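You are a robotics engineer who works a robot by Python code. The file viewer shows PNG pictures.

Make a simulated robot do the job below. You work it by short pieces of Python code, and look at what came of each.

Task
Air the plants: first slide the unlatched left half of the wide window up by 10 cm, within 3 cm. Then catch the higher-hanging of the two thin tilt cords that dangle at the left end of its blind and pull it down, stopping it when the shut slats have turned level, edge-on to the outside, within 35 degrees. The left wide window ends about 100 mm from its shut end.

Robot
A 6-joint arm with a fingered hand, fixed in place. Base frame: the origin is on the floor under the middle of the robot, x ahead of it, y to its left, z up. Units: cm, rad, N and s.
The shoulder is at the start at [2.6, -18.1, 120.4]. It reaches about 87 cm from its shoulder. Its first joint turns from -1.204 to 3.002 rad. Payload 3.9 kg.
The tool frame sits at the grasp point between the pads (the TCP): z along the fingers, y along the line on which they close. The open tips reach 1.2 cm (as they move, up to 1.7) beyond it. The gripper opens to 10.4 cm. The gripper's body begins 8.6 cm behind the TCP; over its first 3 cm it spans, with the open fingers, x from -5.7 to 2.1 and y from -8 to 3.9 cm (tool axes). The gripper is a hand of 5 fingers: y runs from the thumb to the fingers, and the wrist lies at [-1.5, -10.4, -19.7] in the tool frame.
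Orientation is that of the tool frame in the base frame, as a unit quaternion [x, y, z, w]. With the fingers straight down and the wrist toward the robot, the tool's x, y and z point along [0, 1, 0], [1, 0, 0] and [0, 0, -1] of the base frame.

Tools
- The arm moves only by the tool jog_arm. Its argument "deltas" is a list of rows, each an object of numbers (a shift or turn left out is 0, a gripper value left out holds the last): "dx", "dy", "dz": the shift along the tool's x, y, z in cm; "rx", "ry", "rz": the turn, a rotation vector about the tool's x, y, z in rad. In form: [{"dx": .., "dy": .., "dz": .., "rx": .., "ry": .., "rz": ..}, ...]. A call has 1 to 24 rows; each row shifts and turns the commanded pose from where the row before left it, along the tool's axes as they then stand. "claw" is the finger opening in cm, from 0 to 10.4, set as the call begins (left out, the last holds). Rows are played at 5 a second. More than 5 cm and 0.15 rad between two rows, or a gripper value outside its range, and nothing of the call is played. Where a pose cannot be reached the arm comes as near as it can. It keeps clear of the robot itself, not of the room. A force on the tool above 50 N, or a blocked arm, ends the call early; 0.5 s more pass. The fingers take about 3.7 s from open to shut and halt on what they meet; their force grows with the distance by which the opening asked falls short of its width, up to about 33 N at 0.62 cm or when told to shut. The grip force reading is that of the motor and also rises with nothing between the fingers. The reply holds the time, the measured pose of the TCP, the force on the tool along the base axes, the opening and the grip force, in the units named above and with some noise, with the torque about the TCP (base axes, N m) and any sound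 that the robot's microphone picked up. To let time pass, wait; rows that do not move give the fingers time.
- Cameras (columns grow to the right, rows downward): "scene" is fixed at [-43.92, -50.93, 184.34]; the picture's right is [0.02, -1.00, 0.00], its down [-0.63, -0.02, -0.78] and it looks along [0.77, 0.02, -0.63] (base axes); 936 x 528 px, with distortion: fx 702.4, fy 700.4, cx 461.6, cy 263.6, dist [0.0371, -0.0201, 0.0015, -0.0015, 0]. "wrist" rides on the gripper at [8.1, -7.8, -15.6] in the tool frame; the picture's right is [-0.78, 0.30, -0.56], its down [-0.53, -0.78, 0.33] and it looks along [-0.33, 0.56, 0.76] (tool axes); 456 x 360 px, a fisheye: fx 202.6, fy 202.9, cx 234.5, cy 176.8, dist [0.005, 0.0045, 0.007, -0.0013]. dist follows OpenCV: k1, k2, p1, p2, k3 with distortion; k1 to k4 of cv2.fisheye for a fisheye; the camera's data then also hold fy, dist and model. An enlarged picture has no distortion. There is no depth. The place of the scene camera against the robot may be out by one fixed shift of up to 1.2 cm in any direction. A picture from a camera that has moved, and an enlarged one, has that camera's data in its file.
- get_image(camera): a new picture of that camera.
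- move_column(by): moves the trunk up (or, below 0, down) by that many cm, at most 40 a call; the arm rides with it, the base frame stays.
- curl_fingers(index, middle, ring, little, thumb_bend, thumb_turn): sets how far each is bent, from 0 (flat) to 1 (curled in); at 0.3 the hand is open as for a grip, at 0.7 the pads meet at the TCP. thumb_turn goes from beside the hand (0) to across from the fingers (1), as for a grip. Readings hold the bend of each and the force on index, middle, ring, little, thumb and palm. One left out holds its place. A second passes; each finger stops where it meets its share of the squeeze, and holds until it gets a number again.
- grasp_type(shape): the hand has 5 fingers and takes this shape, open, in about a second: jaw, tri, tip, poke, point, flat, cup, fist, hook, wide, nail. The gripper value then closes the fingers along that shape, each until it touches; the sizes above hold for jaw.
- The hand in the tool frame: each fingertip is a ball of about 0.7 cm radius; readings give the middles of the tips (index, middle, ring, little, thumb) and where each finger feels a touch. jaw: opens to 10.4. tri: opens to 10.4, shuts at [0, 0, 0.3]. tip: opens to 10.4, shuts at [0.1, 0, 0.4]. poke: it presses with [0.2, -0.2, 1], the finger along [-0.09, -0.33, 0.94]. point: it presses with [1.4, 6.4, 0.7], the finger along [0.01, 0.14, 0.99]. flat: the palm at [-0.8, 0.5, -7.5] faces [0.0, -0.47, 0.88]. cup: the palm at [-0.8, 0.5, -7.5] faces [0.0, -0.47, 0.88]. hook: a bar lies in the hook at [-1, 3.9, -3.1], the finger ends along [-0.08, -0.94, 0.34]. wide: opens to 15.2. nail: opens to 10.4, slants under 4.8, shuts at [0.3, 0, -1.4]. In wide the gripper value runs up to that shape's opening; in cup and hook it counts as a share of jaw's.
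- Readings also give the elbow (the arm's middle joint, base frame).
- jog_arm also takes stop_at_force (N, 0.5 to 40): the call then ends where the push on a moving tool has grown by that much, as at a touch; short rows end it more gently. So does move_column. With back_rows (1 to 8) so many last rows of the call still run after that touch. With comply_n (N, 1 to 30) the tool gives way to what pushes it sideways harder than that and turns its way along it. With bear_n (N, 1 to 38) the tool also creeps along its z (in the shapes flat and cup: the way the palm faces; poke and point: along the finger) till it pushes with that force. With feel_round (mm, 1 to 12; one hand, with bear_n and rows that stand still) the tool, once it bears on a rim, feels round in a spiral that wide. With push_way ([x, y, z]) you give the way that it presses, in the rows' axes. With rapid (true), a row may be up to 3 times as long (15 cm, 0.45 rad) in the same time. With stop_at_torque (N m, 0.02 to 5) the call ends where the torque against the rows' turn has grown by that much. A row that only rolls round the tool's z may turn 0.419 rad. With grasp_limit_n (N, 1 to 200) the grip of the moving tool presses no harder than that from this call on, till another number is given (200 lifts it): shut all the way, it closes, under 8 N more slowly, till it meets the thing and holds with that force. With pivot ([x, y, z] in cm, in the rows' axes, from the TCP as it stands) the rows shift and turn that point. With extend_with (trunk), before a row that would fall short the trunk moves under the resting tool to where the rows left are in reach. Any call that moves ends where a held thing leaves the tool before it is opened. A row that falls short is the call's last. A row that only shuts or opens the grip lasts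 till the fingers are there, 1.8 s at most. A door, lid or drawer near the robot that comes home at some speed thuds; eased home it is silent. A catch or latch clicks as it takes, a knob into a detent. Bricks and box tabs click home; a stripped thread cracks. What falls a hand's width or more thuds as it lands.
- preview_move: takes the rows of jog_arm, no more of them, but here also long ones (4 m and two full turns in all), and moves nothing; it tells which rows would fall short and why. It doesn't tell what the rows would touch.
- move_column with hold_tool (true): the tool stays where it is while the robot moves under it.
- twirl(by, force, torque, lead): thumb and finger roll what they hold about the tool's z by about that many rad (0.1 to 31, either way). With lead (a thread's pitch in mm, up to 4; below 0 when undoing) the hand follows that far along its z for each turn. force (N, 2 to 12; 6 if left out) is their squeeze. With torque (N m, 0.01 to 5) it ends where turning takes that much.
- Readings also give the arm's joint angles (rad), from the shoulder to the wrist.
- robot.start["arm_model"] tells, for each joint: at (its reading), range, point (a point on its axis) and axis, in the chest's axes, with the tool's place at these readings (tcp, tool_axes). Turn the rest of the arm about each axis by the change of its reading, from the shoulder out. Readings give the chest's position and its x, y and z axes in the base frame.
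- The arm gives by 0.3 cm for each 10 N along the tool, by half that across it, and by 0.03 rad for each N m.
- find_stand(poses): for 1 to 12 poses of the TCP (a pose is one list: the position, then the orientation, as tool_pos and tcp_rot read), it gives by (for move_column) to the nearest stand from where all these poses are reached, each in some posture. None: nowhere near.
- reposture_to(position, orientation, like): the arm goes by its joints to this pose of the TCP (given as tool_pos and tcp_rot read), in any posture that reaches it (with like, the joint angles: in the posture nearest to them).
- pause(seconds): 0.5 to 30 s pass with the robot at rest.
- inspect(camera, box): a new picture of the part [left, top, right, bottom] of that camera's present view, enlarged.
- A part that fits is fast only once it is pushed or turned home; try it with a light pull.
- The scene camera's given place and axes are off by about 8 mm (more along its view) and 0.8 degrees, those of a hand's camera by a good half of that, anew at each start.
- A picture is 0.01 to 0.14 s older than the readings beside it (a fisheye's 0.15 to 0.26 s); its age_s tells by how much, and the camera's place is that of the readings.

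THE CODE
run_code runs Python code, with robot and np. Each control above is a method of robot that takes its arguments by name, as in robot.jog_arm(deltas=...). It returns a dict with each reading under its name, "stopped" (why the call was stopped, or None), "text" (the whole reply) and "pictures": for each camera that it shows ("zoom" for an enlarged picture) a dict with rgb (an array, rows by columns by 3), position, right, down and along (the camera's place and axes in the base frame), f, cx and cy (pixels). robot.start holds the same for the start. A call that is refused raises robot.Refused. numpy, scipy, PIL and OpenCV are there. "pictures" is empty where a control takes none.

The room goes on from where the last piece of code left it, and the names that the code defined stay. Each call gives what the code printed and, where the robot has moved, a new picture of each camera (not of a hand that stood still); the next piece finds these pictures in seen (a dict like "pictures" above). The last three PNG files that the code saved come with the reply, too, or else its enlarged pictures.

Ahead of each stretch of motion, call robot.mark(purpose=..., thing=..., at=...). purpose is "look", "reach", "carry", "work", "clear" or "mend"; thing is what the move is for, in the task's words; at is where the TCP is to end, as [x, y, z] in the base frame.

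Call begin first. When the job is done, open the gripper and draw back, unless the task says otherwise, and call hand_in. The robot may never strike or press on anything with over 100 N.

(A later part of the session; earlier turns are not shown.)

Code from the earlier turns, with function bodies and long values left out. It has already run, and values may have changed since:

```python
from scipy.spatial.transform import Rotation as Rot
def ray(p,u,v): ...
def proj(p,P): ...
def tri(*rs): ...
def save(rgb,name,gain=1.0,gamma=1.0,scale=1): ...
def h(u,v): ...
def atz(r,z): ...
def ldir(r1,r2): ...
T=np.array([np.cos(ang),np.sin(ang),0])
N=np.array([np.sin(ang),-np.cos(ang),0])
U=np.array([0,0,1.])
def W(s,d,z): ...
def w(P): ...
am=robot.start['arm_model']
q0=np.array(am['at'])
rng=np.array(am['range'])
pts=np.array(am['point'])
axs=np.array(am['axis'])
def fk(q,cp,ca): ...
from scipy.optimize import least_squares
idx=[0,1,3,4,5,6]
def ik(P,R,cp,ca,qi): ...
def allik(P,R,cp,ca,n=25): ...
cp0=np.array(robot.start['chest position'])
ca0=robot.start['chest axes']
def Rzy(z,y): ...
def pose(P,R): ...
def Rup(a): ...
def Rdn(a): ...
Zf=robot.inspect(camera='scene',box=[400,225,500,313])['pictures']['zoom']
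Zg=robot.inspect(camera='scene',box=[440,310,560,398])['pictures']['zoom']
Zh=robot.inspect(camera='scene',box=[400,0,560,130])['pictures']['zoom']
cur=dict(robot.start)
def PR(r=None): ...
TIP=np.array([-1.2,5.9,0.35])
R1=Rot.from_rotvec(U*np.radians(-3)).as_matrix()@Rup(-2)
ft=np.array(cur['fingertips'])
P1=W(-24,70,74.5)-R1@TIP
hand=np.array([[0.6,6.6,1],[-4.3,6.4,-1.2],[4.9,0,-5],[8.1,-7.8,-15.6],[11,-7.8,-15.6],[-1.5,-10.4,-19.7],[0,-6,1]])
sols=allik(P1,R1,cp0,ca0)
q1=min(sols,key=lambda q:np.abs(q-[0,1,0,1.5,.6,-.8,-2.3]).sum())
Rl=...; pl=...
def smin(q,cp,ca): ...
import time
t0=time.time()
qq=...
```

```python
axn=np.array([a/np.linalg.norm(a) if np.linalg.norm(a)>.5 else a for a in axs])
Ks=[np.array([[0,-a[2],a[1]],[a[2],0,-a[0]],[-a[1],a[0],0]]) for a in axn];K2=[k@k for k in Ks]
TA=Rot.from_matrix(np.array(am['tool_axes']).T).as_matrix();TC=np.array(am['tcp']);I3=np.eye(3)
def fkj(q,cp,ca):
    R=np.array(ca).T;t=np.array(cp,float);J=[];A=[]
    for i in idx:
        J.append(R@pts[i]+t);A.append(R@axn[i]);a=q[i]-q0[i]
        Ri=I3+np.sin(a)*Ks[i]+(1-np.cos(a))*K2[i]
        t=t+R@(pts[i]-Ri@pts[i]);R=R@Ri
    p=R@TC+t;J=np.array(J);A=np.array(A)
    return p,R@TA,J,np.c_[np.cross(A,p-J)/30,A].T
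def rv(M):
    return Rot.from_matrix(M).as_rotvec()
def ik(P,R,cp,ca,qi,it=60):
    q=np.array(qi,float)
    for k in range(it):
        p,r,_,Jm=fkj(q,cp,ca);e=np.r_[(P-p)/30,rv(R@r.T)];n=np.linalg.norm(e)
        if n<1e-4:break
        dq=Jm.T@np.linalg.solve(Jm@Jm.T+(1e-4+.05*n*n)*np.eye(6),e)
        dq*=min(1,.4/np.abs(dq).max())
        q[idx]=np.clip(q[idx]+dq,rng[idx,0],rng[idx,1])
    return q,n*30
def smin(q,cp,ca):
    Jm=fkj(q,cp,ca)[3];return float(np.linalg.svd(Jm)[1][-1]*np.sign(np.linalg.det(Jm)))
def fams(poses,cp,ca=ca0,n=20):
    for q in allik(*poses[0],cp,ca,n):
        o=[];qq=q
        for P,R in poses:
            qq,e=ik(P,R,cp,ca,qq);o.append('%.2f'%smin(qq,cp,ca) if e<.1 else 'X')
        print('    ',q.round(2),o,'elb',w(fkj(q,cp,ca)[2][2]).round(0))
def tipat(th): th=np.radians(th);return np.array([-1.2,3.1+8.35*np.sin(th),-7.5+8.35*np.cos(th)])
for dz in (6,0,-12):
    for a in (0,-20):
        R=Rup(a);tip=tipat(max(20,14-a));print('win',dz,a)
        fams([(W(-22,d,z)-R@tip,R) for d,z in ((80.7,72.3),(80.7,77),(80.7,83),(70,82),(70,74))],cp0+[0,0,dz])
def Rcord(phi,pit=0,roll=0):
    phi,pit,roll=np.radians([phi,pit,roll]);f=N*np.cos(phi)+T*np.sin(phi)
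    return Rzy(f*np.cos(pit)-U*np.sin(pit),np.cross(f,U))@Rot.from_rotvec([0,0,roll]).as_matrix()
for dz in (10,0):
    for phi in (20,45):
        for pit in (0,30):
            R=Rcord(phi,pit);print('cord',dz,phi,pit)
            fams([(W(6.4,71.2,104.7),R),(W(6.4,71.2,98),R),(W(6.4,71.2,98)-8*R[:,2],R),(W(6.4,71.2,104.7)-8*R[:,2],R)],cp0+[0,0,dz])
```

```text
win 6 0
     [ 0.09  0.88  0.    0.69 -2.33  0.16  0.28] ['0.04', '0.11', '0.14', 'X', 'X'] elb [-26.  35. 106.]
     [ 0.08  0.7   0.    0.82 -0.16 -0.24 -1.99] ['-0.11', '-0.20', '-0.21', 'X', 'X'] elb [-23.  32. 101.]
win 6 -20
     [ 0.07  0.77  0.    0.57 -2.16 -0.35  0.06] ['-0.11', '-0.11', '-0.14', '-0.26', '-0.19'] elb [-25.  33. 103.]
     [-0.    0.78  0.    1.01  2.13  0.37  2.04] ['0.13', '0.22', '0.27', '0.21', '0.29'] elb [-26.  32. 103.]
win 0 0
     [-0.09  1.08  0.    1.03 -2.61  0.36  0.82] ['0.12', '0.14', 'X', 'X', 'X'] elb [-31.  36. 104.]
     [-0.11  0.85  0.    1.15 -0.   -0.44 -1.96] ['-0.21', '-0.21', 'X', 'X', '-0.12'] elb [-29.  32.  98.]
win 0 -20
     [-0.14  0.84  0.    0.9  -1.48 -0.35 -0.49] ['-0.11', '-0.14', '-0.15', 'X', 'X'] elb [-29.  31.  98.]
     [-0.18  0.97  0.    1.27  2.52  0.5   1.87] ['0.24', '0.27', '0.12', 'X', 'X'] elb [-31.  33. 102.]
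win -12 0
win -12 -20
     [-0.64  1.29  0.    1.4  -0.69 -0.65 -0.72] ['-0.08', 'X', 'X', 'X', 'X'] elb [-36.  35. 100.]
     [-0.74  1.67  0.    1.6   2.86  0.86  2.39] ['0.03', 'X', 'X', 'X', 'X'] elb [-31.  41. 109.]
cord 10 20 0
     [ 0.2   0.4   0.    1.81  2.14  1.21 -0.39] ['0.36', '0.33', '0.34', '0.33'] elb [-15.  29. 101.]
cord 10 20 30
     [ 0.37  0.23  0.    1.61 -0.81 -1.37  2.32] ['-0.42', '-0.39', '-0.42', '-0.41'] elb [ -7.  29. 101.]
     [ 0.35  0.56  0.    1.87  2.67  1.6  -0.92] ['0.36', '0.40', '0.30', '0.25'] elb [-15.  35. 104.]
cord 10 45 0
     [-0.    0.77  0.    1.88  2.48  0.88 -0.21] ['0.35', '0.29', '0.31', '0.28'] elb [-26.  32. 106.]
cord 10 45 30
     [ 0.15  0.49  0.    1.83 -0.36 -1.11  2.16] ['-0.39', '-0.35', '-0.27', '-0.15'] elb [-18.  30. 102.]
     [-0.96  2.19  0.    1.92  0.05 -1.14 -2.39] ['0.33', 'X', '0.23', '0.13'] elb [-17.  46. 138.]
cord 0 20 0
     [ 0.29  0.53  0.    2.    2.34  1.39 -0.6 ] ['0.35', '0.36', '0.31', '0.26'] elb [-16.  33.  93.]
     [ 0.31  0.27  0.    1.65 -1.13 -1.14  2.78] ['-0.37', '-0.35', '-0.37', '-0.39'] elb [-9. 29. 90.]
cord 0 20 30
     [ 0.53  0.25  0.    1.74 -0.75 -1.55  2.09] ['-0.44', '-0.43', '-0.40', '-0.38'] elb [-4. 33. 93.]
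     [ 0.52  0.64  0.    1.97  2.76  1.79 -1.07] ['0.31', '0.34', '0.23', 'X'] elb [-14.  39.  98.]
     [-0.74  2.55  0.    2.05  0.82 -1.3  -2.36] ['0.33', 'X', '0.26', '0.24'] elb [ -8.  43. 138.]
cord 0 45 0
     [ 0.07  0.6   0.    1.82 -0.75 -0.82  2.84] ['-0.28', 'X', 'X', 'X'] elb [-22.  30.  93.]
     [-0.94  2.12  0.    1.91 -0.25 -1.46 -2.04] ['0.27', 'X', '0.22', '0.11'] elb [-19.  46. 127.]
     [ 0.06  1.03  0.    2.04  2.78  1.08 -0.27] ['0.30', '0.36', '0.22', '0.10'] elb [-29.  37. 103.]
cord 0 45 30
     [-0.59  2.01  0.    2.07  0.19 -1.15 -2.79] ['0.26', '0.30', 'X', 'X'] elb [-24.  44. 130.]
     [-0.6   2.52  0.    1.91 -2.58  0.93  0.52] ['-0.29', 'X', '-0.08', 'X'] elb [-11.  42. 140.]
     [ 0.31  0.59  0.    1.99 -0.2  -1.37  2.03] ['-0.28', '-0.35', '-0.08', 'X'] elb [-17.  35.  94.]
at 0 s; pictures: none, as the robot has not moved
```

```python
qW=np.array([-0.18,0.97,0,1.27,2.52,0.5,1.87])
for dz in (0,6):
  for a in (-5,-12,-20):
    for s in (-22,-18,-14):
        R=Rup(a);tip=tipat(max(20,14-a));q=qW;o=[]
        for d,z in ((70,74),(80.7,72.3),(80.7,77),(80.7,83.5),(75,82),(70,82)):
            q,e=ik(W(s,d,z)-R@tip,R,cp0+[0,0,dz],ca0,q);o.append('%.2f'%smin(q,cp0+[0,0,dz],ca0) if e<.1 else 'X')
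            if z==74:qq=q
        print(dz,a,s,o,qq.round(2))
R1=Rup(-15);P1=W(-16,70,74)-R1@tipat(29)
q1,e=ik(P1,R1,cp0,ca0,qW)
for a in np.linspace(0,1,13):
    q=q0+(q1-q0)*a
    p,R,J,_=fkj(q,cp0,ca0);H=w(hand@R.T+p)
    print(round(a,2),w(p).round(0),'maxd',H[:,1].max().round(1),'elbow',w(J[2]).round(0),'wr',w(J[4]).round(0),round(smin(q,cp0,ca0),2))
```

```text
0 -5 -22 ['X', 'X', 'X', 'X', 'X', 'X'] [-0.7   1.39  0.    1.7   2.86  0.78  2.08]
0 -5 -18 ['X', 'X', 'X', 'X', 'X', 'X'] [-0.54  1.26  0.    1.73  2.86  0.81  1.82]
0 -5 -14 ['X', 'X', 'X', 'X', 'X', 'X'] [-0.39  1.13  0.    1.74  2.86  0.87  1.61]
0 -12 -22 ['0.21', 'X', 'X', 'X', 'X', 'X'] [-0.67  1.28  0.    1.73  2.75  0.86  2.11]
0 -12 -18 ['0.26', 'X', 'X', 'X', 'X', 'X'] [-0.54  1.18  0.    1.75  2.8   0.87  1.89]
0 -12 -14 ['0.31', 'X', 'X', 'X', 'X', 'X'] [-0.41  1.06  0.    1.76  2.83  0.89  1.7 ]
0 -20 -22 ['0.26', '0.24', '0.27', '0.09', 'X', 'X'] [-0.64  1.17  0.    1.74  2.52  0.93  2.14]
0 -20 -18 ['0.30', '0.26', '0.30', 'X', '0.12', 'X'] [-0.53  1.07  0.    1.77  2.56  0.92  1.96]
0 -20 -14 ['0.34', '0.27', '0.33', 'X', '0.21', '0.16'] [-0.41  0.97  0.    1.78  2.58  0.92  1.78]
6 -5 -22 ['0.28', 'X', 'X', 'X', 'X', 'X'] [-0.47  1.06  0.    1.51  2.86  0.61  1.77]
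6 -5 -18 ['X', 'X', 'X', 'X', 'X', 'X'] [-0.38  0.99  0.    1.53  2.86  0.67  1.61]
6 -5 -14 ['X', 'X', 'X', 'X', 'X', 'X'] [-0.28  0.9   0.    1.55  2.86  0.72  1.48]
6 -12 -22 ['0.32', '0.15', 'X', 'X', '0.20', '0.15'] [-0.47  0.99  0.    1.54  2.6   0.67  1.92]
6 -12 -18 ['0.33', '0.18', 'X', 'X', 'X', '0.21'] [-0.39  0.92  0.    1.56  2.65  0.71  1.76]
6 -12 -14 ['0.34', '0.20', 'X', 'X', 'X', 'X'] [-0.3   0.84  0.    1.58  2.67  0.74  1.62]
6 -20 -22 ['0.29', '0.13', '0.22', '0.26', '0.25', '0.21'] [-0.46  0.89  0.    1.54  2.32  0.73  2.05]
6 -20 -18 ['0.30', '0.15', '0.24', '0.30', '0.29', '0.26'] [-0.38  0.83  0.    1.57  2.36  0.75  1.91]
6 -20 -14 ['0.30', '0.17', '0.25', '0.34', '0.34', '0.30'] [-0.3   0.76  0.    1.59  2.39  0.76  1.78]
0.0 [ -2.  49. 127.] maxd 56.6 elbow [-36.  29. 136.] wr [-10.  43. 147.] 0.12
0.08 [  4.  49. 125.] maxd 57.1 elbow [-35.  32. 135.] wr [ -9.  47. 144.] 0.08
0.17 [  9.  50. 124.] maxd 57.4 elbow [-34.  35. 133.] wr [ -8.  50. 140.] 0.05
0.25 [ 13.  51. 124.] maxd 58.2 elbow [-33.  37. 131.] wr [ -7.  53. 135.] 0.02
0.33 [ 15.  53. 123.] maxd 59.5 elbow [-33.  39. 128.] wr [ -6.  55. 130.] -0.01
0.42 [ 16.  56. 122.] maxd 61.6 elbow [-32.  40. 125.] wr [ -6.  57. 125.] -0.03
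0.5 [ 16.  60. 120.] maxd 65.7 elbow [-32.  40. 122.] wr [ -6.  58. 119.] -0.03
0.58 [ 15.  65. 116.] maxd 70.2 elbow [-32.  40. 119.] wr [ -7.  58. 113.] -0.0
0.67 [ 11.  69. 111.] maxd 74.2 elbow [-32.  40. 115.] wr [ -8.  57. 107.] 0.05
0.75 [  6.  72. 104.] maxd 76.9 elbow [-33.  39. 113.] wr [ -9.  56. 101.] 0.11
0.83 [-1. 73. 96.] maxd 77.6 elbow [-33.  37. 110.] wr [-11.  53.  96.] 0.18
0.92 [-8. 72. 88.] maxd 75.7 elbow [-34.  35. 107.] wr [-13.  50.  91.] 0.25
1.0 [-17.  68.  81.] maxd 71.0 elbow [-35.  32. 106.] wr [-16.  47.  86.] 0.3
at 0 s; pictures: none, as the robot has not moved
```

```python
def show(r):
    global cur
    cur=r
    p,R=PR(r)
    print('stopped',r['stopped'],'t',r['t'],'tcp(s,d,z)',w(p).round(2),'F(s,d,z)',w(r['wrist_force']).round(1),'M',r['moment'])
    print(' open',r['opening'],'grip',r['finger_force'],'bend',r['bend'],'ff',r['finger forces'],'q',r['joint angles'])
    print(' tips',w(np.array(r['fingertips'])@R.T+p).round(2).tolist())
    for k in r:
        if k not in robot.start: print(' ',k,r[k])
robot.mark(purpose='reach',thing='left half of the wide window',at=[float(x) for x in W(-20,77,80)])
r=robot.curl_fingers(index=.15,middle=.15,ring=.15,little=.15,thumb_bend=.15,thumb_turn=0)
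show(r);print(r['fingertips'])
```

```text
stopped None t 2.1 tcp(s,d,z) [ -1.66  49.2  127.01] F(s,d,z) [0.  0.  0.1] M [0.02, 0.03, 0.01]
 open 14.71 grip 0.2 bend [0.17, 0.15, 0.15, 0.16, 0.19, 0.34] ff [0.0, 0.1, 0.1, 0.1, 0.1, 0.0] q [0.684, 2.168, 0.0, 2.232, 2.049, -1.203, 0.576]
 tips [[4.22, 53.88, 127.49], [3.56, 55.85, 127.26], [1.84, 57.0, 127.93], [-0.26, 57.33, 129.73], [0.46, 38.69, 131.38]]
  mean force [0.16, 0.06, 0.09]
[[0.79, 7.48, -0.48], [-1.08, 8.39, -0.25], [-3.11, 7.97, -0.92], [-4.81, 6.7, -2.72], [8.98, -5.85, -4.37]]
at 2 s; pictures: scene, wrist
```

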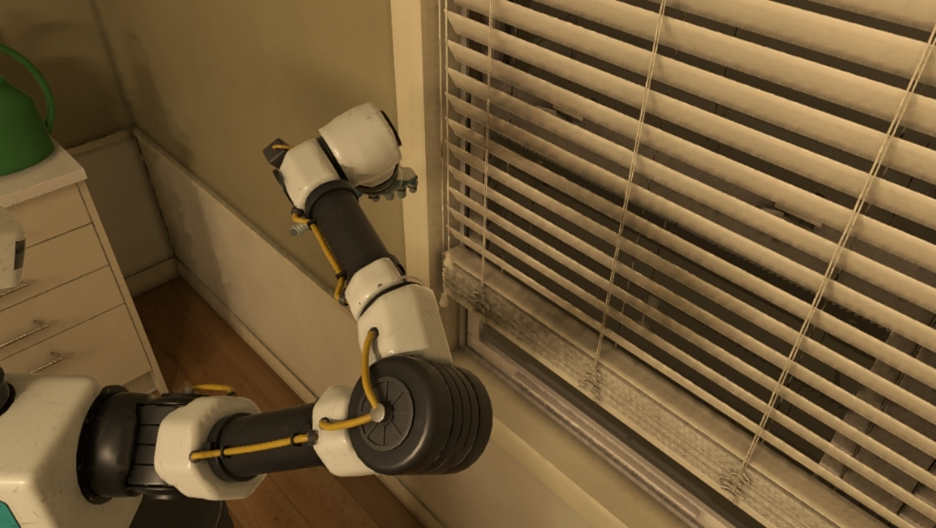

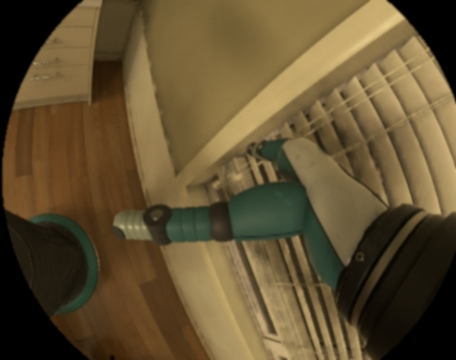

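```python
Zi=robot.inspect(camera='wrist',box=[190,170,310,345])['pictures']['zoom']
save(Zi['rgb'],'a.png',1.3,0.9,2)
TIP=np.array([-1.08,8.39,-0.25])
def Rwin(a,yaw,roll=0): return Rot.from_rotvec(N*np.radians(roll)).as_matrix()@Rot.from_rotvec(U*np.radians(yaw)).as_matrix()@Rup(a)
for dz in (0,6):
  for a in (-25,-32):
   for yaw in (5,12):
    for s in (-22,-17):
        R=Rwin(a,yaw,4);q=qW;o=[];qs=[]
        for d,z in ((70,74),(80.7,72.3),(80.7,77),(80.7,83.5),(75,82),(70,82)):
            q,e=ik(W(s,d,z)-R@TIP,R,cp0+[0,0,dz],ca0,q);o.append('%.2f'%smin(q,cp0+[0,0,dz],ca0) if e<.1 else 'X');qs.append(q)
        print(dz,a,yaw,s,o,qs[0].round(2),qs[3].round(2))
print(w((np.array(cur['fingertips'])-TIP)@Rwin(-30,10,4).T).round(2))
```

```text
0 -25 5 -22 ['0.26', '0.18', '0.25', '0.07', 'X', 'X'] [-0.7   1.11  0.    1.72  2.25  0.9   2.36] [-0.77  1.57  0.    1.61  2.56  0.89  2.58]
0 -25 5 -17 ['0.30', '0.20', '0.27', '0.17', '0.13', '0.03'] [-0.57  1.01  0.    1.77  2.31  0.88  2.15] [-0.48  1.37  0.    1.65  2.65  0.79  2.18]
0 -25 12 -22 ['0.24', '0.12', '0.19', 'X', 'X', 'X'] [-0.76  1.12  0.    1.68  2.06  0.83  2.53] [-0.88  1.6   0.    1.57  2.35  0.87  2.79]
0 -25 12 -17 ['0.27', '0.14', '0.22', '0.13', '0.04', 'X'] [-0.64  1.05  0.    1.74  2.15  0.79  2.31] [-0.61  1.44  0.    1.63  2.46  0.74  2.43]
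0 -32 5 -22 ['0.26', '0.15', '0.21', '0.19', '0.16', '0.10'] [-0.61  0.93  0.    1.66  2.    0.9   2.39] [-0.58  1.32  0.    1.59  2.35  0.86  2.44]
0 -32 5 -17 ['0.28', '0.16', '0.23', '0.25', '0.22', '0.18'] [-0.51  0.85  0.    1.7   2.04  0.87  2.21] [-0.41  1.2   0.    1.63  2.41  0.82  2.19]
0 -32 12 -22 ['0.23', '0.10', '0.16', '0.16', '0.13', 'X'] [-0.65  0.94  0.    1.6   1.8   0.83  2.57] [-0.66  1.33  0.    1.54  2.15  0.81  2.65]
0 -32 12 -17 ['0.24', '0.12', '0.18', '0.22', '0.19', '0.14'] [-0.56  0.88  0.    1.67  1.88  0.79  2.38] [-0.5   1.24  0.    1.6   2.24  0.75  2.4 ]
6 -25 5 -22 ['0.23', '0.08', '0.16', '0.26', '0.25', '0.22'] [-0.5   0.83  0.    1.51  1.99  0.7   2.35] [-0.41  1.15  0.    1.45  2.36  0.61  2.26]
6 -25 5 -17 ['0.24', '0.10', '0.18', '0.28', '0.29', '0.27'] [-0.42  0.77  0.    1.56  2.07  0.69  2.16] [-0.29  1.07  0.    1.49  2.47  0.62  2.02]
6 -25 12 -22 ['0.18', 'X', '0.10', '0.20', '0.22', '0.20'] [-0.52  0.83  0.    1.45  1.74  0.62  2.57] [-0.46  1.15  0.    1.41  2.1   0.53  2.5 ]
6 -25 12 -17 ['0.20', '0.06', '0.12', '0.22', '0.26', '0.24'] [-0.45  0.79  0.    1.52  1.87  0.6   2.35] [-0.35  1.1   0.    1.47  2.27  0.51  2.23]
6 -32 5 -22 ['0.20', 'X', '0.13', '0.22', '0.25', '0.26'] [-0.42  0.7   0.    1.4   1.68  0.74  2.51] [-0.35  1.01  0.    1.41  2.08  0.66  2.37]
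6 -32 5 -17 ['0.21', '0.08', '0.15', '0.24', '0.27', '0.28'] [-0.36  0.64  0.    1.46  1.74  0.73  2.34] [-0.25  0.94  0.    1.46  2.16  0.65  2.16]
6 -32 12 -22 ['0.16', 'X', 'X', '0.17', '0.21', '0.23'] [-0.43  0.7   0.    1.32  1.41  0.69  2.76] [-0.38  1.    0.    1.35  1.8   0.58  2.63]
6 -32 12 -17 ['0.17', 'X', '0.10', '0.19', '0.23', '0.25'] [-0.38  0.65  0.    1.4   1.51  0.66  2.56] [-0.29  0.96  0.    1.42  1.94  0.56  2.39]
[[ -2.    -0.32   0.54]
 [  0.     0.     0.  ]
 [  1.86  -1.13   0.16]
 [  3.13  -3.59   0.45]
 [-12.45  -8.78   9.43]]
at 2 s; pictures: a.png
```

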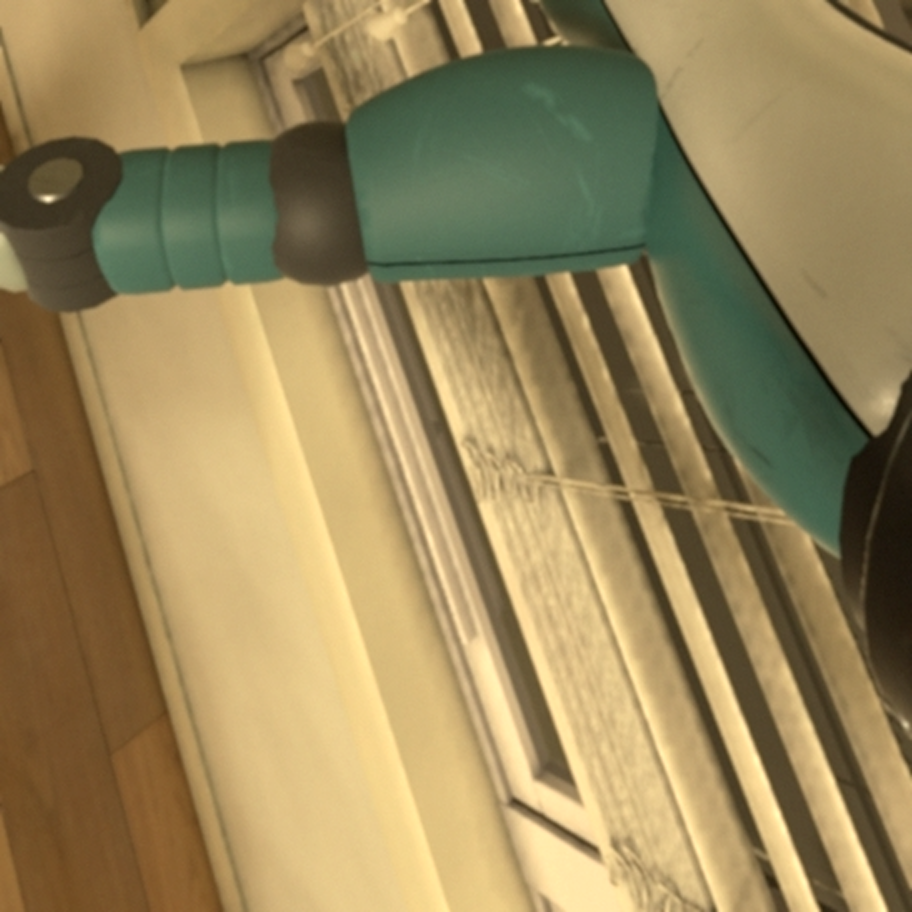

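```python
from scipy.optimize import minimize
from scipy.special import comb
cp=np.array(cur['chest position']);ca=cur['chest axes'];qs0=np.array(cur['joint angles']);print(cp,ca)
R1=Rwin(-32,8,4);P1=W(-18,69,75)-R1@TIP
q1,e=ik(P1,R1,cp,ca,qW);print(q1.round(2),e)
hand=np.array([[0.8,8.6,0.4],[-1,9.1,0.4],[-5.5,7.4,-2.2],[12,-3,-4],[9,-6,-4],[10.5,-7.8,-15.6],[-1.5,-10.4,-19.7]])
def bez(C,n):
    k=len(C)-1;u=np.linspace(0,1,n)[:,None]
    return sum(comb(k,i)*u**i*(1-u)**(k-i)*C[i] for i in range(k+1))
def mk(x,qa,qb):
    C=[qa]
    for v in x.reshape(-1,6):
        q=np.zeros(7);q[idx]=v;C.append(q)
    return C+[qb]
def res(x,qa,qb,dmax=66,sm=0.11):
    Q=bez(mk(x,qa,qb),17);o=[];pl=None
    for k,q in enumerate(Q):
        p,R,J,Jm=fkj(q,cp,ca);H=hand@R.T+p
        s=np.linalg.svd(Jm,compute_uv=False)[-1]*np.sign(np.linalg.det(Jm))
        lim=dmax+(4.5 if k>=15 else 0)
        o+=[300*max(0,sm-s),3*max(0,(H@N).max()-lim),3*max(0,30-np.hypot(H[:,0],H[:,1]).min())]
        o+=list(100*np.maximum(0,np.maximum(rng[idx,0]+.1-q[idx],q[idx]-rng[idx,1]+.1)))
        if pl is not None: o+=list(p-pl)+list(12*(R-Rl).ravel())+list(8*(q-ql)[idx])
        pl,Rl,ql=p,R,q
    return np.array(o)
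x0=np.array([(qs0+(q1-qs0)*a)[idx] for a in (.25,.5,.75)]).ravel()
t0=time.time();so=least_squares(res,x0,args=(qs0,q1),max_nfev=40);print(so.cost,time.time()-t0)
C=mk(so.x,qs0,q1)
pl=None
for q in bez(C,15):
    p,R,J,_=fkj(q,cp,ca);H=w(hand@R.T+p)
    print(q.round(2),w(p).round(0),'maxd',H[:,1].max().round(1),'elb',w(J[2]).round(0),'wr',w(J[4]).round(0),round(smin(q,cp,ca),2),None if pl is None else (round(float(np.linalg.norm(p-pl)),1),round(float(np.linalg.norm(rv(Rl.T@R))),2)),w(R[:,2]).round(1))
    pl,Rl=p,R
```

```text
[ -1.46  -0.4  120.56] [[0.9983, 0.0002, -0.0582], [0.0, 1.0, 0.0031], [0.0582, -0.0031, 0.9983]]
[-0.61  0.93  0.    1.74  2.01  0.9   2.31] 1.2699404790174399e-05
1120.9023874935544 1.6302859783172607
[ 0.68  2.17  0.    2.23  2.05 -1.2   0.58] [ -1.  49. 127.] maxd 58.1 elb [-36.  28. 137.] wr [-10.  43. 147.] 0.13 None [-0.  0. -1.]
[ 0.54  2.2   0.    2.24  1.85 -1.1   0.71] [  0.  53. 126.] maxd 61.8 elb [-34.  29. 139.] wr [ -7.  44. 145.] 0.15 (4.3, 0.13) [-0.   0.1 -1. ]
[ 0.4   2.19  0.    2.23  1.71 -0.97  0.85] [  3.  55. 124.] maxd 64.4 elb [-32.  31. 140.] wr [ -5.  46. 143.] 0.16 (4.7, 0.07) [ 0.   0.1 -1. ]
[ 0.27  2.14  0.    2.22  1.6  -0.82  0.98] [  7.  57. 120.] maxd 66.0 elb [-31.  34. 138.] wr [ -3.  49. 139.] 0.16 (5.3, 0.13) [ 0.1  0.  -1. ]
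[ 0.13  2.05  0.    2.2   1.54 -0.65  1.11] [ 11.  57. 116.] maxd 66.4 elb [-30.  37. 136.] wr [ -2.  51. 133.] 0.15 (5.7, 0.22) [ 0.3 -0.1 -0.9]
[-0.    1.94  0.    2.18  1.51 -0.47  1.23] [ 14.  56. 112.] maxd 65.6 elb [-30.  39. 132.] wr [ -2.  54. 127.] 0.12 (5.3, 0.29) [ 0.5 -0.3 -0.8]
[-0.13  1.8   0.    2.16  1.52 -0.28  1.36] [ 16.  55. 108.] maxd 64.0 elb [-30.  41. 127.] wr [ -3.  55. 120.] 0.08 (4.3, 0.35) [ 0.7 -0.4 -0.6]
[-0.25  1.65  0.    2.14  1.55 -0.09  1.48] [ 16.  55. 105.] maxd 62.6 elb [-31.  41. 122.] wr [ -5.  55. 112.] 0.03 (3.2, 0.39) [ 0.8 -0.5 -0.3]
[-0.37  1.48  0.    2.12  1.61  0.1   1.6 ] [ 15.  56. 102.] maxd 63.1 elb [-33.  39. 117.] wr [ -7.  53. 104.] 0.03 (3.4, 0.41) [ 0.9 -0.4  0. ]
[-0.47  1.33  0.    2.1   1.68  0.27  1.72] [11. 57. 99.] maxd 64.4 elb [-34.  37. 112.] wr [-10.  50.  98.] 0.1 (5.2, 0.41) [ 0.9 -0.1  0.3]
[-0.55  1.18  0.    2.06  1.76  0.44  1.83] [ 6. 59. 94.] maxd 65.5 elb [-36.  33. 108.] wr [-13.  47.  92.] 0.15 (7.0, 0.4) [0.9 0.2 0.5]
[-0.61  1.06  0.    2.02  1.84  0.59  1.95] [-1. 60. 90.] maxd 66.0 elb [-37.  30. 106.] wr [-15.  44.  87.] 0.2 (8.2, 0.36) [0.7 0.5 0.5]
[-0.65  0.96  0.    1.96  1.91  0.71  2.07] [-8. 61. 86.] maxd 66.1 elb [-37.  27. 104.] wr [-17.  41.  84.] 0.24 (8.2, 0.31) [0.5 0.7 0.5]
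[-0.65  0.92  0.    1.87  1.97  0.82  2.19] [-14.  62.  83.] maxd 66.9 elb [-37.  26. 103.] wr [-19.  40.  82.] 0.26 (7.3, 0.24) [0.2 0.8 0.5]
[-0.61  0.93  0.    1.74  2.01  0.9   2.31] [-20.  65.  82.] maxd 69.9 elb [-37.  27. 103.] wr [-22.  43.  80.] 0.27 (6.5, 0.17) [0.1 0.8 0.5]
at 2 s; pictures: none, as the robot has not moved
```

```python
def res(x,qa,qb,dmax=66,sm=0.09,ws=1500,n=25):
    Q=bez(mk(x,qa,qb),n);o=[];pl=None
    for k,q in enumerate(Q):
        p,R,J,Jm=fkj(q,cp,ca);H=hand@R.T+p
        s=np.linalg.svd(Jm,compute_uv=False)[-1]*np.sign(np.linalg.det(Jm))
        lim=dmax+(4.5 if k>=n-3 else 0)
        o+=[ws*max(0,sm-s),3*max(0,(H@N).max()-lim),3*max(0,30-np.hypot(H[:,0],H[:,1]).min())]
        o+=list(100*np.maximum(0,np.maximum(rng[idx,0]+.1-q[idx],q[idx]-rng[idx,1]+.1)))
        if pl is not None: o+=list(p-pl)+list(12*(R-Rl).ravel())+list(8*(q-ql)[idx])
        pl,Rl,ql=p,R,q
    return np.array(o)
g=np.random.default_rng(1);cands=[]
t0=time.time()
for k in range(9):
    xi=x0+(g.normal(0,.7,x0.shape) if k else 0)
    s_=least_squares(res,xi,args=(qs0,q1),max_nfev=40)
    Q=bez(mk(s_.x,qs0,q1),60);Fk=[fkj(q,cp,ca) for q in Q]
    L=sum(np.linalg.norm(a[0]-b[0]) for a,b in zip(Fk,Fk[1:]));A=sum(np.linalg.norm(rv(a[1].T@b[1])) for a,b in zip(Fk,Fk[1:]))
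    print(k,round(s_.cost),round(min(smin(q,cp,ca) for q in Q),3),round(L),round(A,2),Q[30].round(2));cands.append(s_)
print(time.time()-t0)
def desc(C,n=15):
    pl=None
    for q in bez(C,n):
        p,R,J,_=fkj(q,cp,ca);H=w(hand@R.T+p)
        print(q.round(2),w(p).round(0),'maxd',H[:,1].max().round(1),'elb',w(J[2]).round(0),'wr',w(J[4]).round(0),round(smin(q,cp,ca),2),w(R[:,2]).round(1))
best=min(cands,key=lambda s:s.cost);Cb=mk(best.x,qs0,q1);desc(Cb)
```

```text
0 17694 0.0 82 3.89 [-0.06  1.61  0.    2.13  1.56 -0.04  1.46]
1 13493 0.004 96 4.4 [-0.28  1.6   0.    2.12  1.55 -0.03  1.61]
2 15474 -0.002 99 5.45 [-0.55  0.85  0.    1.9   1.99  0.44  1.8 ]
3 20105 0.003 86 3.83 [-0.44  1.11  0.    1.93  1.42  0.38  1.55]
4 13467 0.002 94 4.37 [-0.01  1.36  0.    2.12  1.56  0.34  1.21]
5 16912 -0.001 96 4.8 [-0.09  1.91  0.    2.22  1.56 -0.47  0.98]
6 17472 -0.0 109 4.94 [ 0.14  1.92  0.    2.05  1.49 -0.35  1.03]
7 9990 0.009 140 5.35 [-0.22  1.48  0.    2.09  1.61  0.12  1.55]
8 11231 0.005 94 4.55 [-0.64  1.6   0.    2.03  1.54 -0.03  1.3 ]
20.16781735420227
[ 0.68  2.17  0.    2.23  2.05 -1.2   0.58] [ -1.  49. 127.] maxd 58.1 elb [-36.  28. 137.] wr [-10.  43. 147.] 0.13 [-0.  0. -1.]
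[ 0.76  2.29  0.    2.27  1.84 -1.14  0.84] [ -3.  51. 134.] maxd 59.1 elb [-37.  24. 139.] wr [-11.  38. 150.] 0.18 [ 0.1  0.2 -1. ]
[ 0.71  2.34  0.    2.3   1.68 -1.06  1.06] [ -1.  52. 135.] maxd 60.3 elb [-36.  24. 141.] wr [ -9.  37. 150.] 0.19 [ 0.1  0.3 -0.9]
[ 0.58  2.31  0.    2.31  1.58 -0.93  1.23] [  4.  53. 133.] maxd 61.7 elb [-34.  26. 141.] wr [ -6.  40. 147.] 0.19 [ 0.2  0.3 -0.9]
[ 0.39  2.2   0.    2.3   1.53 -0.75  1.36] [ 10.  54. 127.] maxd 62.9 elb [-32.  31. 140.] wr [ -3.  44. 142.] 0.17 [ 0.4  0.1 -0.9]
[ 0.19  2.02  0.    2.26  1.52 -0.52  1.45] [ 15.  54. 120.] maxd 62.8 elb [-31.  37. 135.] wr [ -2.  49. 134.] 0.13 [ 0.6 -0.2 -0.8]
[-0.02  1.79  0.    2.2   1.55 -0.24  1.51] [ 18.  54. 115.] maxd 62.5 elb [-31.  40. 127.] wr [ -3.  54. 123.] 0.07 [ 0.8 -0.4 -0.5]
[-0.2   1.51  0.    2.1   1.6   0.08  1.55] [ 16.  58. 110.] maxd 66.0 elb [-32.  40. 118.] wr [ -6.  56. 110.] 0.03 [ 0.9 -0.4  0. ]
[-0.36  1.22  0.    1.98  1.68  0.41  1.57] [  8.  64. 102.] maxd 71.9 elb [-34.  35. 109.] wr [-11.  53.  97.] 0.13 [0.9 0.  0.4]
[-0.48  0.94  0.    1.86  1.77  0.74  1.6 ] [-5. 65. 91.] maxd 72.9 elb [-35.  28. 102.] wr [-16.  47.  85.] 0.22 [0.7 0.5 0.6]
[-0.56  0.69  0.    1.74  1.86  1.03  1.64] [-19.  60.  81.] maxd 65.9 elb [-35.  21.  98.] wr [-19.  38.  76.] 0.29 [0.3 0.8 0.5]
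[-0.6   0.53  0.    1.64  1.94  1.24  1.71] [-28.  52.  74.] maxd 55.6 elb [-33.  16.  96.] wr [-20.  31.  72.] 0.33 [-0.1  0.9  0.5]
[-0.62  0.48  0.    1.59  2.    1.33  1.83] [-32.  47.  71.] maxd 50.6 elb [-33.  14.  96.] wr [-21.  28.  70.] 0.34 [-0.3  0.9  0.5]
[-0.61  0.59  0.    1.62  2.03  1.23  2.02] [-31.  53.  74.] maxd 57.0 elb [-34.  18.  97.] wr [-22.  32.  72.] 0.33 [-0.2  0.8  0.5]
[-0.61  0.93  0.    1.74  2.01  0.9   2.31] [-20.  65.  82.] maxd 69.9 elb [-37.  27. 103.] wr [-22.  43.  80.] 0.27 [0.1 0.8 0.5]
at 2 s; pictures: none, as the robot has not moved
```

```python
def jl(qa,qb,n=21):
    Fk=[fkj(qa+(qb-qa)*a,cp,ca) for a in np.linspace(0,1,n)]
    P=np.array([f[0] for f in Fk]);u=P[-1]-P[0];L=np.linalg.norm(u);u/=L
    t=np.clip((P-P[0])@u,0,L);dev=np.linalg.norm(P-P[0]-t[:,None]*u,axis=1).max()
    dev2=np.linalg.norm(P-np.linspace(P[0],P[-1],n),axis=1).max()
    md=max(((hand@f[1].T+f[0])@N).max() for f in Fk)
    return dev,dev2,md,np.linalg.norm(np.diff(P,axis=0),axis=1).sum(),sum(np.linalg.norm(rv(a[1].T@b[1])) for a,b in zip(Fk,Fk[1:]))
def cost(x):
    qb=np.zeros(7);qb[idx]=x
    dev,dev2,md,L,A=jl(qs0,qb,15);p,R,_,_=fkj(qb,cp,ca)
    return L+15*A+1.15*(np.linalg.norm(p-P1)+15*np.linalg.norm(rv(R.T@R1)))+3*max(0,dev2-16)**2+3*max(0,md-64)**2+3000*max(0,.2-smin(qb,cp,ca))**2+100*max(0,.6-qb[5])**2
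t0=time.time()
for st in ([-0.65,0.96,2.1,1.8,0.8,2.2],[-0.4,0.7,2.1,1.5,0.9,2.0]):
    o=minimize(cost,st,method='L-BFGS-B',bounds=list(zip(rng[idx,0]+.15,rng[idx,1]-.15)),options={'maxiter':60})
    qb=np.zeros(7);qb[idx]=o.x;print(round(o.fun),qb.round(2),np.round(jl(qs0,qb),1))
desc([qs0,qb],11);desc([qb,q1],5);print(time.time()-t0)
```

```text
140 [-0.6   1.11  0.    2.14  1.86  0.59  1.59] [16.2 16.2 64.1 49.   2.7]
140 [-0.6   1.11  0.    2.14  1.86  0.59  1.59] [16.2 16.2 64.1 49.   2.7]
[ 0.68  2.17  0.    2.23  2.05 -1.2   0.58] [ -1.  49. 127.] maxd 58.1 elb [-36.  28. 137.] wr [-10.  43. 147.] 0.13 [-0.  0. -1.]
[ 0.56  2.06  0.    2.22  2.03 -1.02  0.68] [  4.  50. 124.] maxd 59.2 elb [-35.  32. 136.] wr [ -8.  46. 143.] 0.09 [ 0.2 -0.1 -1. ]
[ 0.43  1.96  0.    2.21  2.01 -0.85  0.78] [  9.  50. 121.] maxd 59.6 elb [-34.  35. 133.] wr [ -6.  49. 138.] 0.06 [ 0.3 -0.3 -0.9]
[ 0.3   1.85  0.    2.21  1.99 -0.67  0.88] [ 13.  50. 118.] maxd 59.6 elb [-33.  38. 130.] wr [ -4.  52. 132.] 0.03 [ 0.5 -0.4 -0.8]
[ 0.17  1.75  0.    2.2   1.97 -0.49  0.98] [ 16.  51. 115.] maxd 59.5 elb [-32.  40. 127.] wr [ -4.  53. 126.] -0.0 [ 0.6 -0.5 -0.6]
[ 0.04  1.64  0.    2.19  1.96 -0.31  1.08] [ 18.  51. 113.] maxd 59.3 elb [-32.  40. 123.] wr [ -4.  54. 119.] -0.02 [ 0.8 -0.6 -0.3]
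[-0.09  1.54  0.    2.18  1.94 -0.13  1.18] [ 18.  53. 110.] maxd 59.9 elb [-32.  40. 119.] wr [ -4.  54. 113.] -0.02 [ 0.9 -0.5 -0.1]
[-0.21  1.43  0.    2.17  1.92  0.05  1.28] [ 17.  54. 107.] maxd 61.5 elb [-33.  39. 115.] wr [ -5.  52. 106.] 0.03 [ 0.9 -0.4  0.1]
[-0.34  1.33  0.    2.16  1.9   0.23  1.39] [ 14.  55. 103.] maxd 63.0 elb [-34.  37. 112.] wr [ -7.  50. 100.] 0.09 [ 0.9 -0.2  0.3]
[-0.47  1.22  0.    2.15  1.88  0.41  1.49] [10. 57. 99.] maxd 64.0 elb [-35.  35. 109.] wr [-9. 47. 95.] 0.16 [0.9 0.  0.4]
[-0.6   1.11  0.    2.14  1.86  0.59  1.59] [ 5. 57. 94.] maxd 63.9 elb [-36.  31. 107.] wr [-12.  43.  90.] 0.19 [0.8 0.3 0.5]
[-0.6   1.11  0.    2.14  1.86  0.59  1.59] [ 5. 57. 94.] maxd 63.9 elb [-36.  31. 107.] wr [-12.  43.  90.] 0.19 [0.8 0.3 0.5]
[-0.6   1.07  0.    2.04  1.9   0.66  1.77] [-1. 61. 91.] maxd 67.1 elb [-37.  30. 106.] wr [-14.  43.  88.] 0.22 [0.7 0.5 0.5]
[-0.61  1.02  0.    1.94  1.94  0.74  1.95] [-7. 63. 88.] maxd 69.2 elb [-37.  29. 105.] wr [-17.  44.  85.] 0.24 [0.5 0.6 0.6]
[-0.61  0.97  0.    1.84  1.97  0.82  2.13] [-13.  65.  85.] maxd 70.1 elb [-37.  28. 104.] wr [-19.  43.  83.] 0.25 [0.3 0.8 0.6]
[-0.61  0.93  0.    1.74  2.01  0.9   2.31] [-20.  65.  82.] maxd 69.9 elb [-37.  27. 103.] wr [-22.  43.  80.] 0.27 [0.1 0.8 0.5]
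1.143446922302246
at 2 s; pictures: none, as the robot has not moved
```

```python
pb,Rb,_,_=fkj(qb,cp,ca)
Rb=Rot.from_matrix(Rb).as_matrix()
ps=pose(pb,Rb)
robot.mark(purpose='reach',thing='left half of the wide window',at=[float(x) for x in W(-18,80.7,72.3)-R1@TIP])
try:
    r=robot.reposture_to(position=ps[:3],orientation=ps[3:],like=[float(x) for x in qb]);show(r);print(r['fingertips'],r['chest position'])
except robot.Refused as e: print('refused',e)
```

```text
refused it found no way there; nothing moved
at 2 s; pictures: scene, wrist
```

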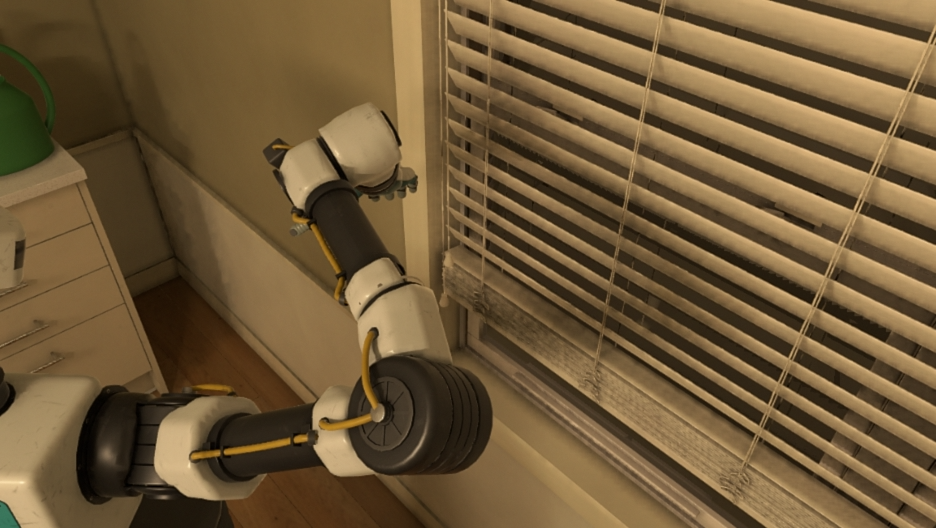

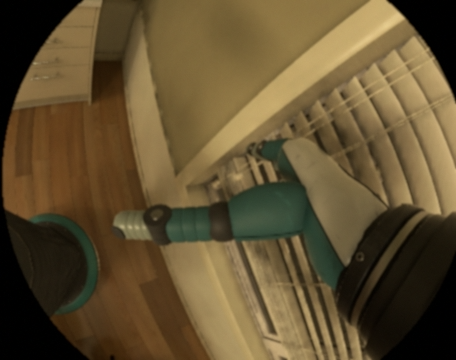

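```python
def rows_from(poses,start=None):
    p,R=start or PR();out=[]
    for P,Q in poses:
        d=R.T@(P-p);r_=rv(R.T@Q)
        out.append(dict(zip(('dx','dy','dz','rx','ry','rz'),[float(x) for x in np.r_[d,r_]])))
        p,R=P,R@Rot.from_rotvec(r_).as_matrix()
    return out
def prev(poses):
    r=robot.preview_move(deltas=rows_from(poses));return r['text']
print(prev([fkj(q,cp,ca)[:2] for q in bez(C,25)[1:]]))
print('--');print(prev([(pb,Rb)]))
print('--');print(prev([(P1,R1)]))
print(robot.find_stand(poses=[pose(pb,Rb)])['text'])
print(robot.find_stand(poses=[pose(W(-18,d,z)-R1@TIP,R1) for d,z in ((69,75),(80.7,72.3),(80.7,83),(72,82))])['text'])
```

```text
every row is in reach
fingertips at the last pose, as now bent (base frame): [[33.9, -62.9, 75.4], [35.7, -61.8, 74.9], [36.2, -59.9, 75.1], [35.6, -57.1, 75.3], [20.2, -63.5, 84.0]]
--
would fall short: row 1 (row 1: the arm can't take that pose from this posture; short by 32.6 cm and 2.443 rad; another posture of the arm reaches the last pose; with extend_with the robot looks for a place from which the rows are in reach)
fingertips at the last pose, as now bent (base frame): [[47.7, -41.3, 89.7], [48.4, -40.0, 88.1], [47.7, -38.6, 87.0], [45.4, -37.2, 85.9], [36.6, -43.6, 101.2]]
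--
would fall short: row 1 (row 1: the arm can't take that pose from this posture; short by 44.1 cm and 2.391 rad; another posture of the arm reaches the last pose; with extend_with the robot looks for a place from which the rows are in reach)
fingertips at the last pose, as now bent (base frame): [[33.9, -62.9, 75.4], [35.6, -61.8, 74.9], [36.2, -59.8, 75.1], [35.5, -57.1, 75.3], [20.2, -63.5, 84.0]]
by: 0.0
by: 0.0
at 2 s; pictures: scene, wrist
```

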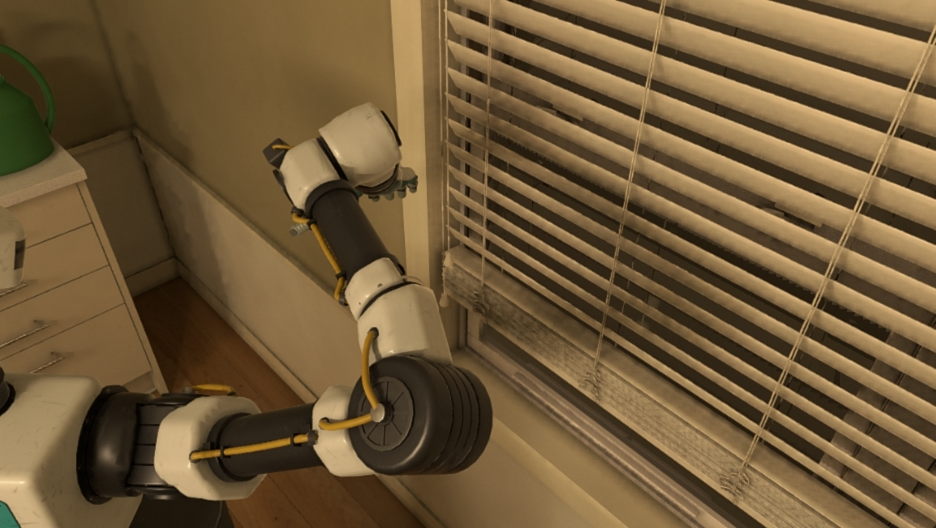

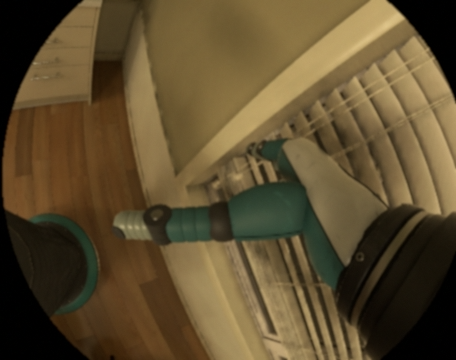

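```python
def resample(poses,dmax=4.5,amax=0.14,n=None):
    c=np.r_[0,np.cumsum([max(np.linalg.norm(a[0]-b[0])/dmax,np.linalg.norm(rv(a[1].T@b[1]))/amax) for a,b in zip(poses,poses[1:])])]
    n=n or int(np.ceil(c[-1]))
    return [poses[int(np.argmin(np.abs(c-c[-1]*k/n)))] for k in range(1,n+1)]
dense=[fkj(q,cp,ca)[:2] for q in bez(C,1001)]
legA=resample(dense[:770]);legB=resample(dense[769:])
print(len(legA),len(legB))
tx=prev(legA);print(tx)
if tx.startswith('every'):
    r=robot.jog_arm(deltas=rows_from(legA));show(r);print(r['fingertips'],r['chest position'])
    print('planned q',bez(C,1001)[769].round(2))
    WA=r['pictures'].get('wrist')
```

```text
23 7
would fall short: row 19, 20, 21, 22, 23 (row 19: joint 6 at its end (1 is at the shoulder); short by 1.1 cm and 0.07 rad; another posture of the arm reaches the last pose; with extend_with the robot looks for a place from which the rows are in reach)
fingertips at the last pose, as now bent (base frame): [[46.7, -45.3, 85.0], [47.4, -43.7, 83.8], [46.7, -41.9, 83.2], [44.4, -40.2, 82.6], [36.0, -49.9, 96.3]]
at 2 s; pictures: scene, wrist
```

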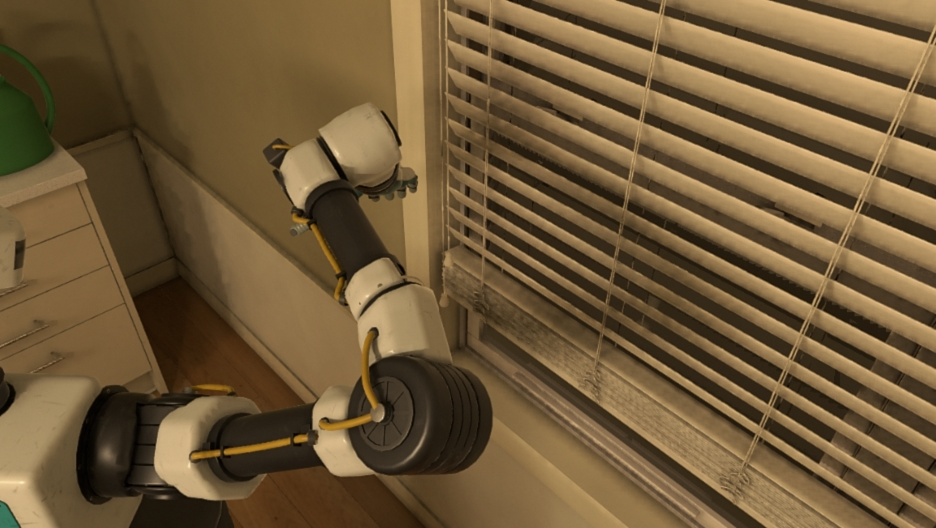

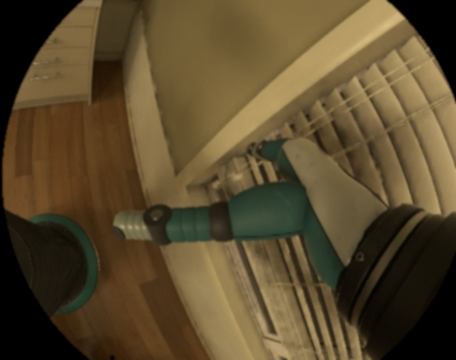

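```python
def cost(x,dv):
    qb=np.zeros(7);qb[idx]=x
    dev,dev2,md,L,A=jl(qs0,qb,15);p,R,_,_=fkj(qb,cp,ca)
    return L+15*A+1.15*(np.linalg.norm(p-P1)+15*np.linalg.norm(rv(R.T@R1)))+3*max(0,dev2-dv)**2+3*max(0,md-64)**2+6000*max(0,.18-smin(qb,cp,ca))**2+100*max(0,.5-qb[5])**2
QB=[]
for dv in (14,12,10):
    o=minimize(cost,[-0.6,1.1,2.1,1.8,0.5,1.6],args=(dv,),method='L-BFGS-B',bounds=list(zip(rng[idx,0]+.2,rng[idx,1]-.2)),options={'maxiter':60})
    qb=np.zeros(7);qb[idx]=o.x;QB.append(qb);print(round(o.fun),qb.round(2),np.round(jl(qs0,qb),1),round(smin(qb,cp,ca),2),w(fkj(qb,cp,ca)[0]).round(0))
    print('   others',[q.round(2).tolist() for q in allik(*fkj(qb,cp,ca)[:2],cp,ca,30)])
    desc([qb,q1],5)
```

```text
140 [-0.56  1.2   0.    2.13  1.87  0.48  1.5 ] [14.1 14.2 64.1 46.   2.5] 0.18 [ 8. 57. 95.]
   others [[-0.48, 1.15, 0.0, 1.74, -2.07, -0.43, -0.78], [-0.56, 1.2, 0.0, 2.13, 1.87, 0.48, 1.5]]
[-0.56  1.2   0.    2.13  1.87  0.48  1.5 ] [ 8. 57. 95.] maxd 64.1 elb [-36.  33. 109.] wr [-11.  45.  92.] 0.18 [0.9 0.1 0.4]
[-0.57  1.13  0.    2.03  1.9   0.59  1.7 ] [ 2. 61. 92.] maxd 67.8 elb [-36.  32. 107.] wr [-14.  45.  89.] 0.2 [0.8 0.4 0.5]
[-0.59  1.06  0.    1.94  1.94  0.69  1.91] [-5. 64. 89.] maxd 70.0 elb [-36.  30. 106.] wr [-16.  45.  86.] 0.23 [0.6 0.6 0.5]
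[-0.6   0.99  0.    1.84  1.97  0.79  2.11] [-12.  65.  86.] maxd 70.7 elb [-37.  28. 104.] wr [-19.  44.  83.] 0.25 [0.4 0.8 0.5]
[-0.61  0.93  0.    1.74  2.01  0.9   2.31] [-20.  65.  82.] maxd 69.9 elb [-37.  27. 103.] wr [-22.  43.  80.] 0.27 [0.1 0.8 0.5]
142 [-0.44  1.21  0.    2.17  1.88  0.44  1.19] [11.7 12.3 64.  40.5  2.2] 0.18 [ 11.  56. 100.]
   others [[-0.37, 1.16, 0.0, 1.79, -2.12, -0.39, -1.03], [-0.44, 1.21, 0.0, 2.17, 1.88, 0.44, 1.19], [-1.11, 2.04, 0.0, 1.76, -1.3, -1.29, -1.19]]
[-0.44  1.21  0.    2.17  1.88  0.44  1.19] [ 11.  56. 100.] maxd 64.0 elb [-35.  35. 109.] wr [-9. 47. 96.] 0.18 [ 0.9 -0.1  0.3]
[-0.49  1.14  0.    2.06  1.91  0.55  1.47] [ 5. 61. 96.] maxd 68.5 elb [-35.  33. 107.] wr [-11.  47.  92.] 0.2 [0.9 0.2 0.5]
[-0.53  1.07  0.    1.96  1.95  0.67  1.75] [-2. 64. 92.] maxd 71.0 elb [-36.  31. 106.] wr [-15.  46.  88.] 0.23 [0.7 0.5 0.5]
[-0.57  1.    0.    1.85  1.98  0.78  2.03] [-11.  66.  87.] maxd 71.4 elb [-36.  29. 104.] wr [-18.  45.  84.] 0.25 [0.4 0.7 0.6]
[-0.61  0.93  0.    1.74  2.01  0.9   2.31] [-20.  65.  82.] maxd 69.9 elb [-37.  27. 103.] wr [-22.  43.  80.] 0.27 [0.1 0.8 0.5]
147 [-0.31  1.22  0.    2.2   1.86  0.42  0.76] [ 9.1 10.7 64.1 35.3  1.9] 0.17 [ 15.  55. 106.]
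   others [[-0.23, 1.18, 0.0, 1.82, -2.16, -0.39, -1.44], [-0.31, 1.22, 0.0, 2.2, 1.86, 0.42, 0.76], [-0.95, 2.04, 0.0, 1.79, -1.33, -1.27, -1.64]]
[-0.31  1.22  0.    2.2   1.86  0.42  0.76] [ 15.  55. 106.] maxd 64.1 elb [-34.  36. 109.] wr [ -6.  48. 100.] 0.17 [ 1.  -0.2  0.2]
[-0.39  1.14  0.    2.09  1.9   0.54  1.15] [  9.  61. 101.] maxd 69.3 elb [-34.  34. 107.] wr [-9. 48. 95.] 0.2 [0.9 0.1 0.4]
[-0.46  1.07  0.    1.97  1.93  0.66  1.54] [ 1. 65. 95.] maxd 72.2 elb [-35.  32. 105.] wr [-13.  48.  90.] 0.22 [0.7 0.4 0.5]
[-0.54  1.    0.    1.86  1.97  0.78  1.92] [-9. 66. 88.] maxd 72.4 elb [-36.  29. 104.] wr [-17.  46.  85.] 0.25 [0.4 0.7 0.6]
[-0.61  0.93  0.    1.74  2.01  0.9   2.31] [-20.  65.  82.] maxd 69.9 elb [-37.  27. 103.] wr [-22.  43.  80.] 0.27 [0.1 0.8 0.5]
at 2 s; pictures: none, as the robot has not moved
```

```python
for qb in QB:
    pb,Rb,_,_=fkj(qb,cp,ca);ps=pose(pb,Rb)
    try:
        r=robot.reposture_to(position=ps[:3],orientation=ps[3:],like=[float(x) for x in qb]);show(r);print(r['fingertips'],r['chest position'],qb.round(2));break
    except robot.Refused as e: print('refused',e)
```

```text
stopped None t 5.5 tcp(s,d,z) [ 7.62 56.7  95.14] F(s,d,z) [ 0.4  0.4 -0.5] M [0.0, 0.0, -0.02]
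 open 15.72 grip 0.1 bend [0.17, 0.15, 0.15, 0.15, 0.14, 0.05] ff [0.0, 0.0, 0.1, 0.0, 0.0, 0.0] q [-0.557, 1.203, 0.0, 2.143, 1.895, 0.487, 1.477]
 tips [[7.93, 63.2, 90.94], [9.15, 62.68, 89.35], [9.27, 61.05, 87.9], [8.09, 58.82, 86.73], [-4.98, 59.04, 101.54]]
[[0.83, 7.67, -0.66], [-1.08, 8.39, -0.25], [-3.11, 7.97, -0.92], [-4.81, 6.7, -2.72], [10.78, -3.92, -8.59]] [-1.41, -0.48, 120.54] [-0.56  1.2   0.    2.13  1.87  0.48  1.5 ]
at 5 s; pictures: scene, wrist
```

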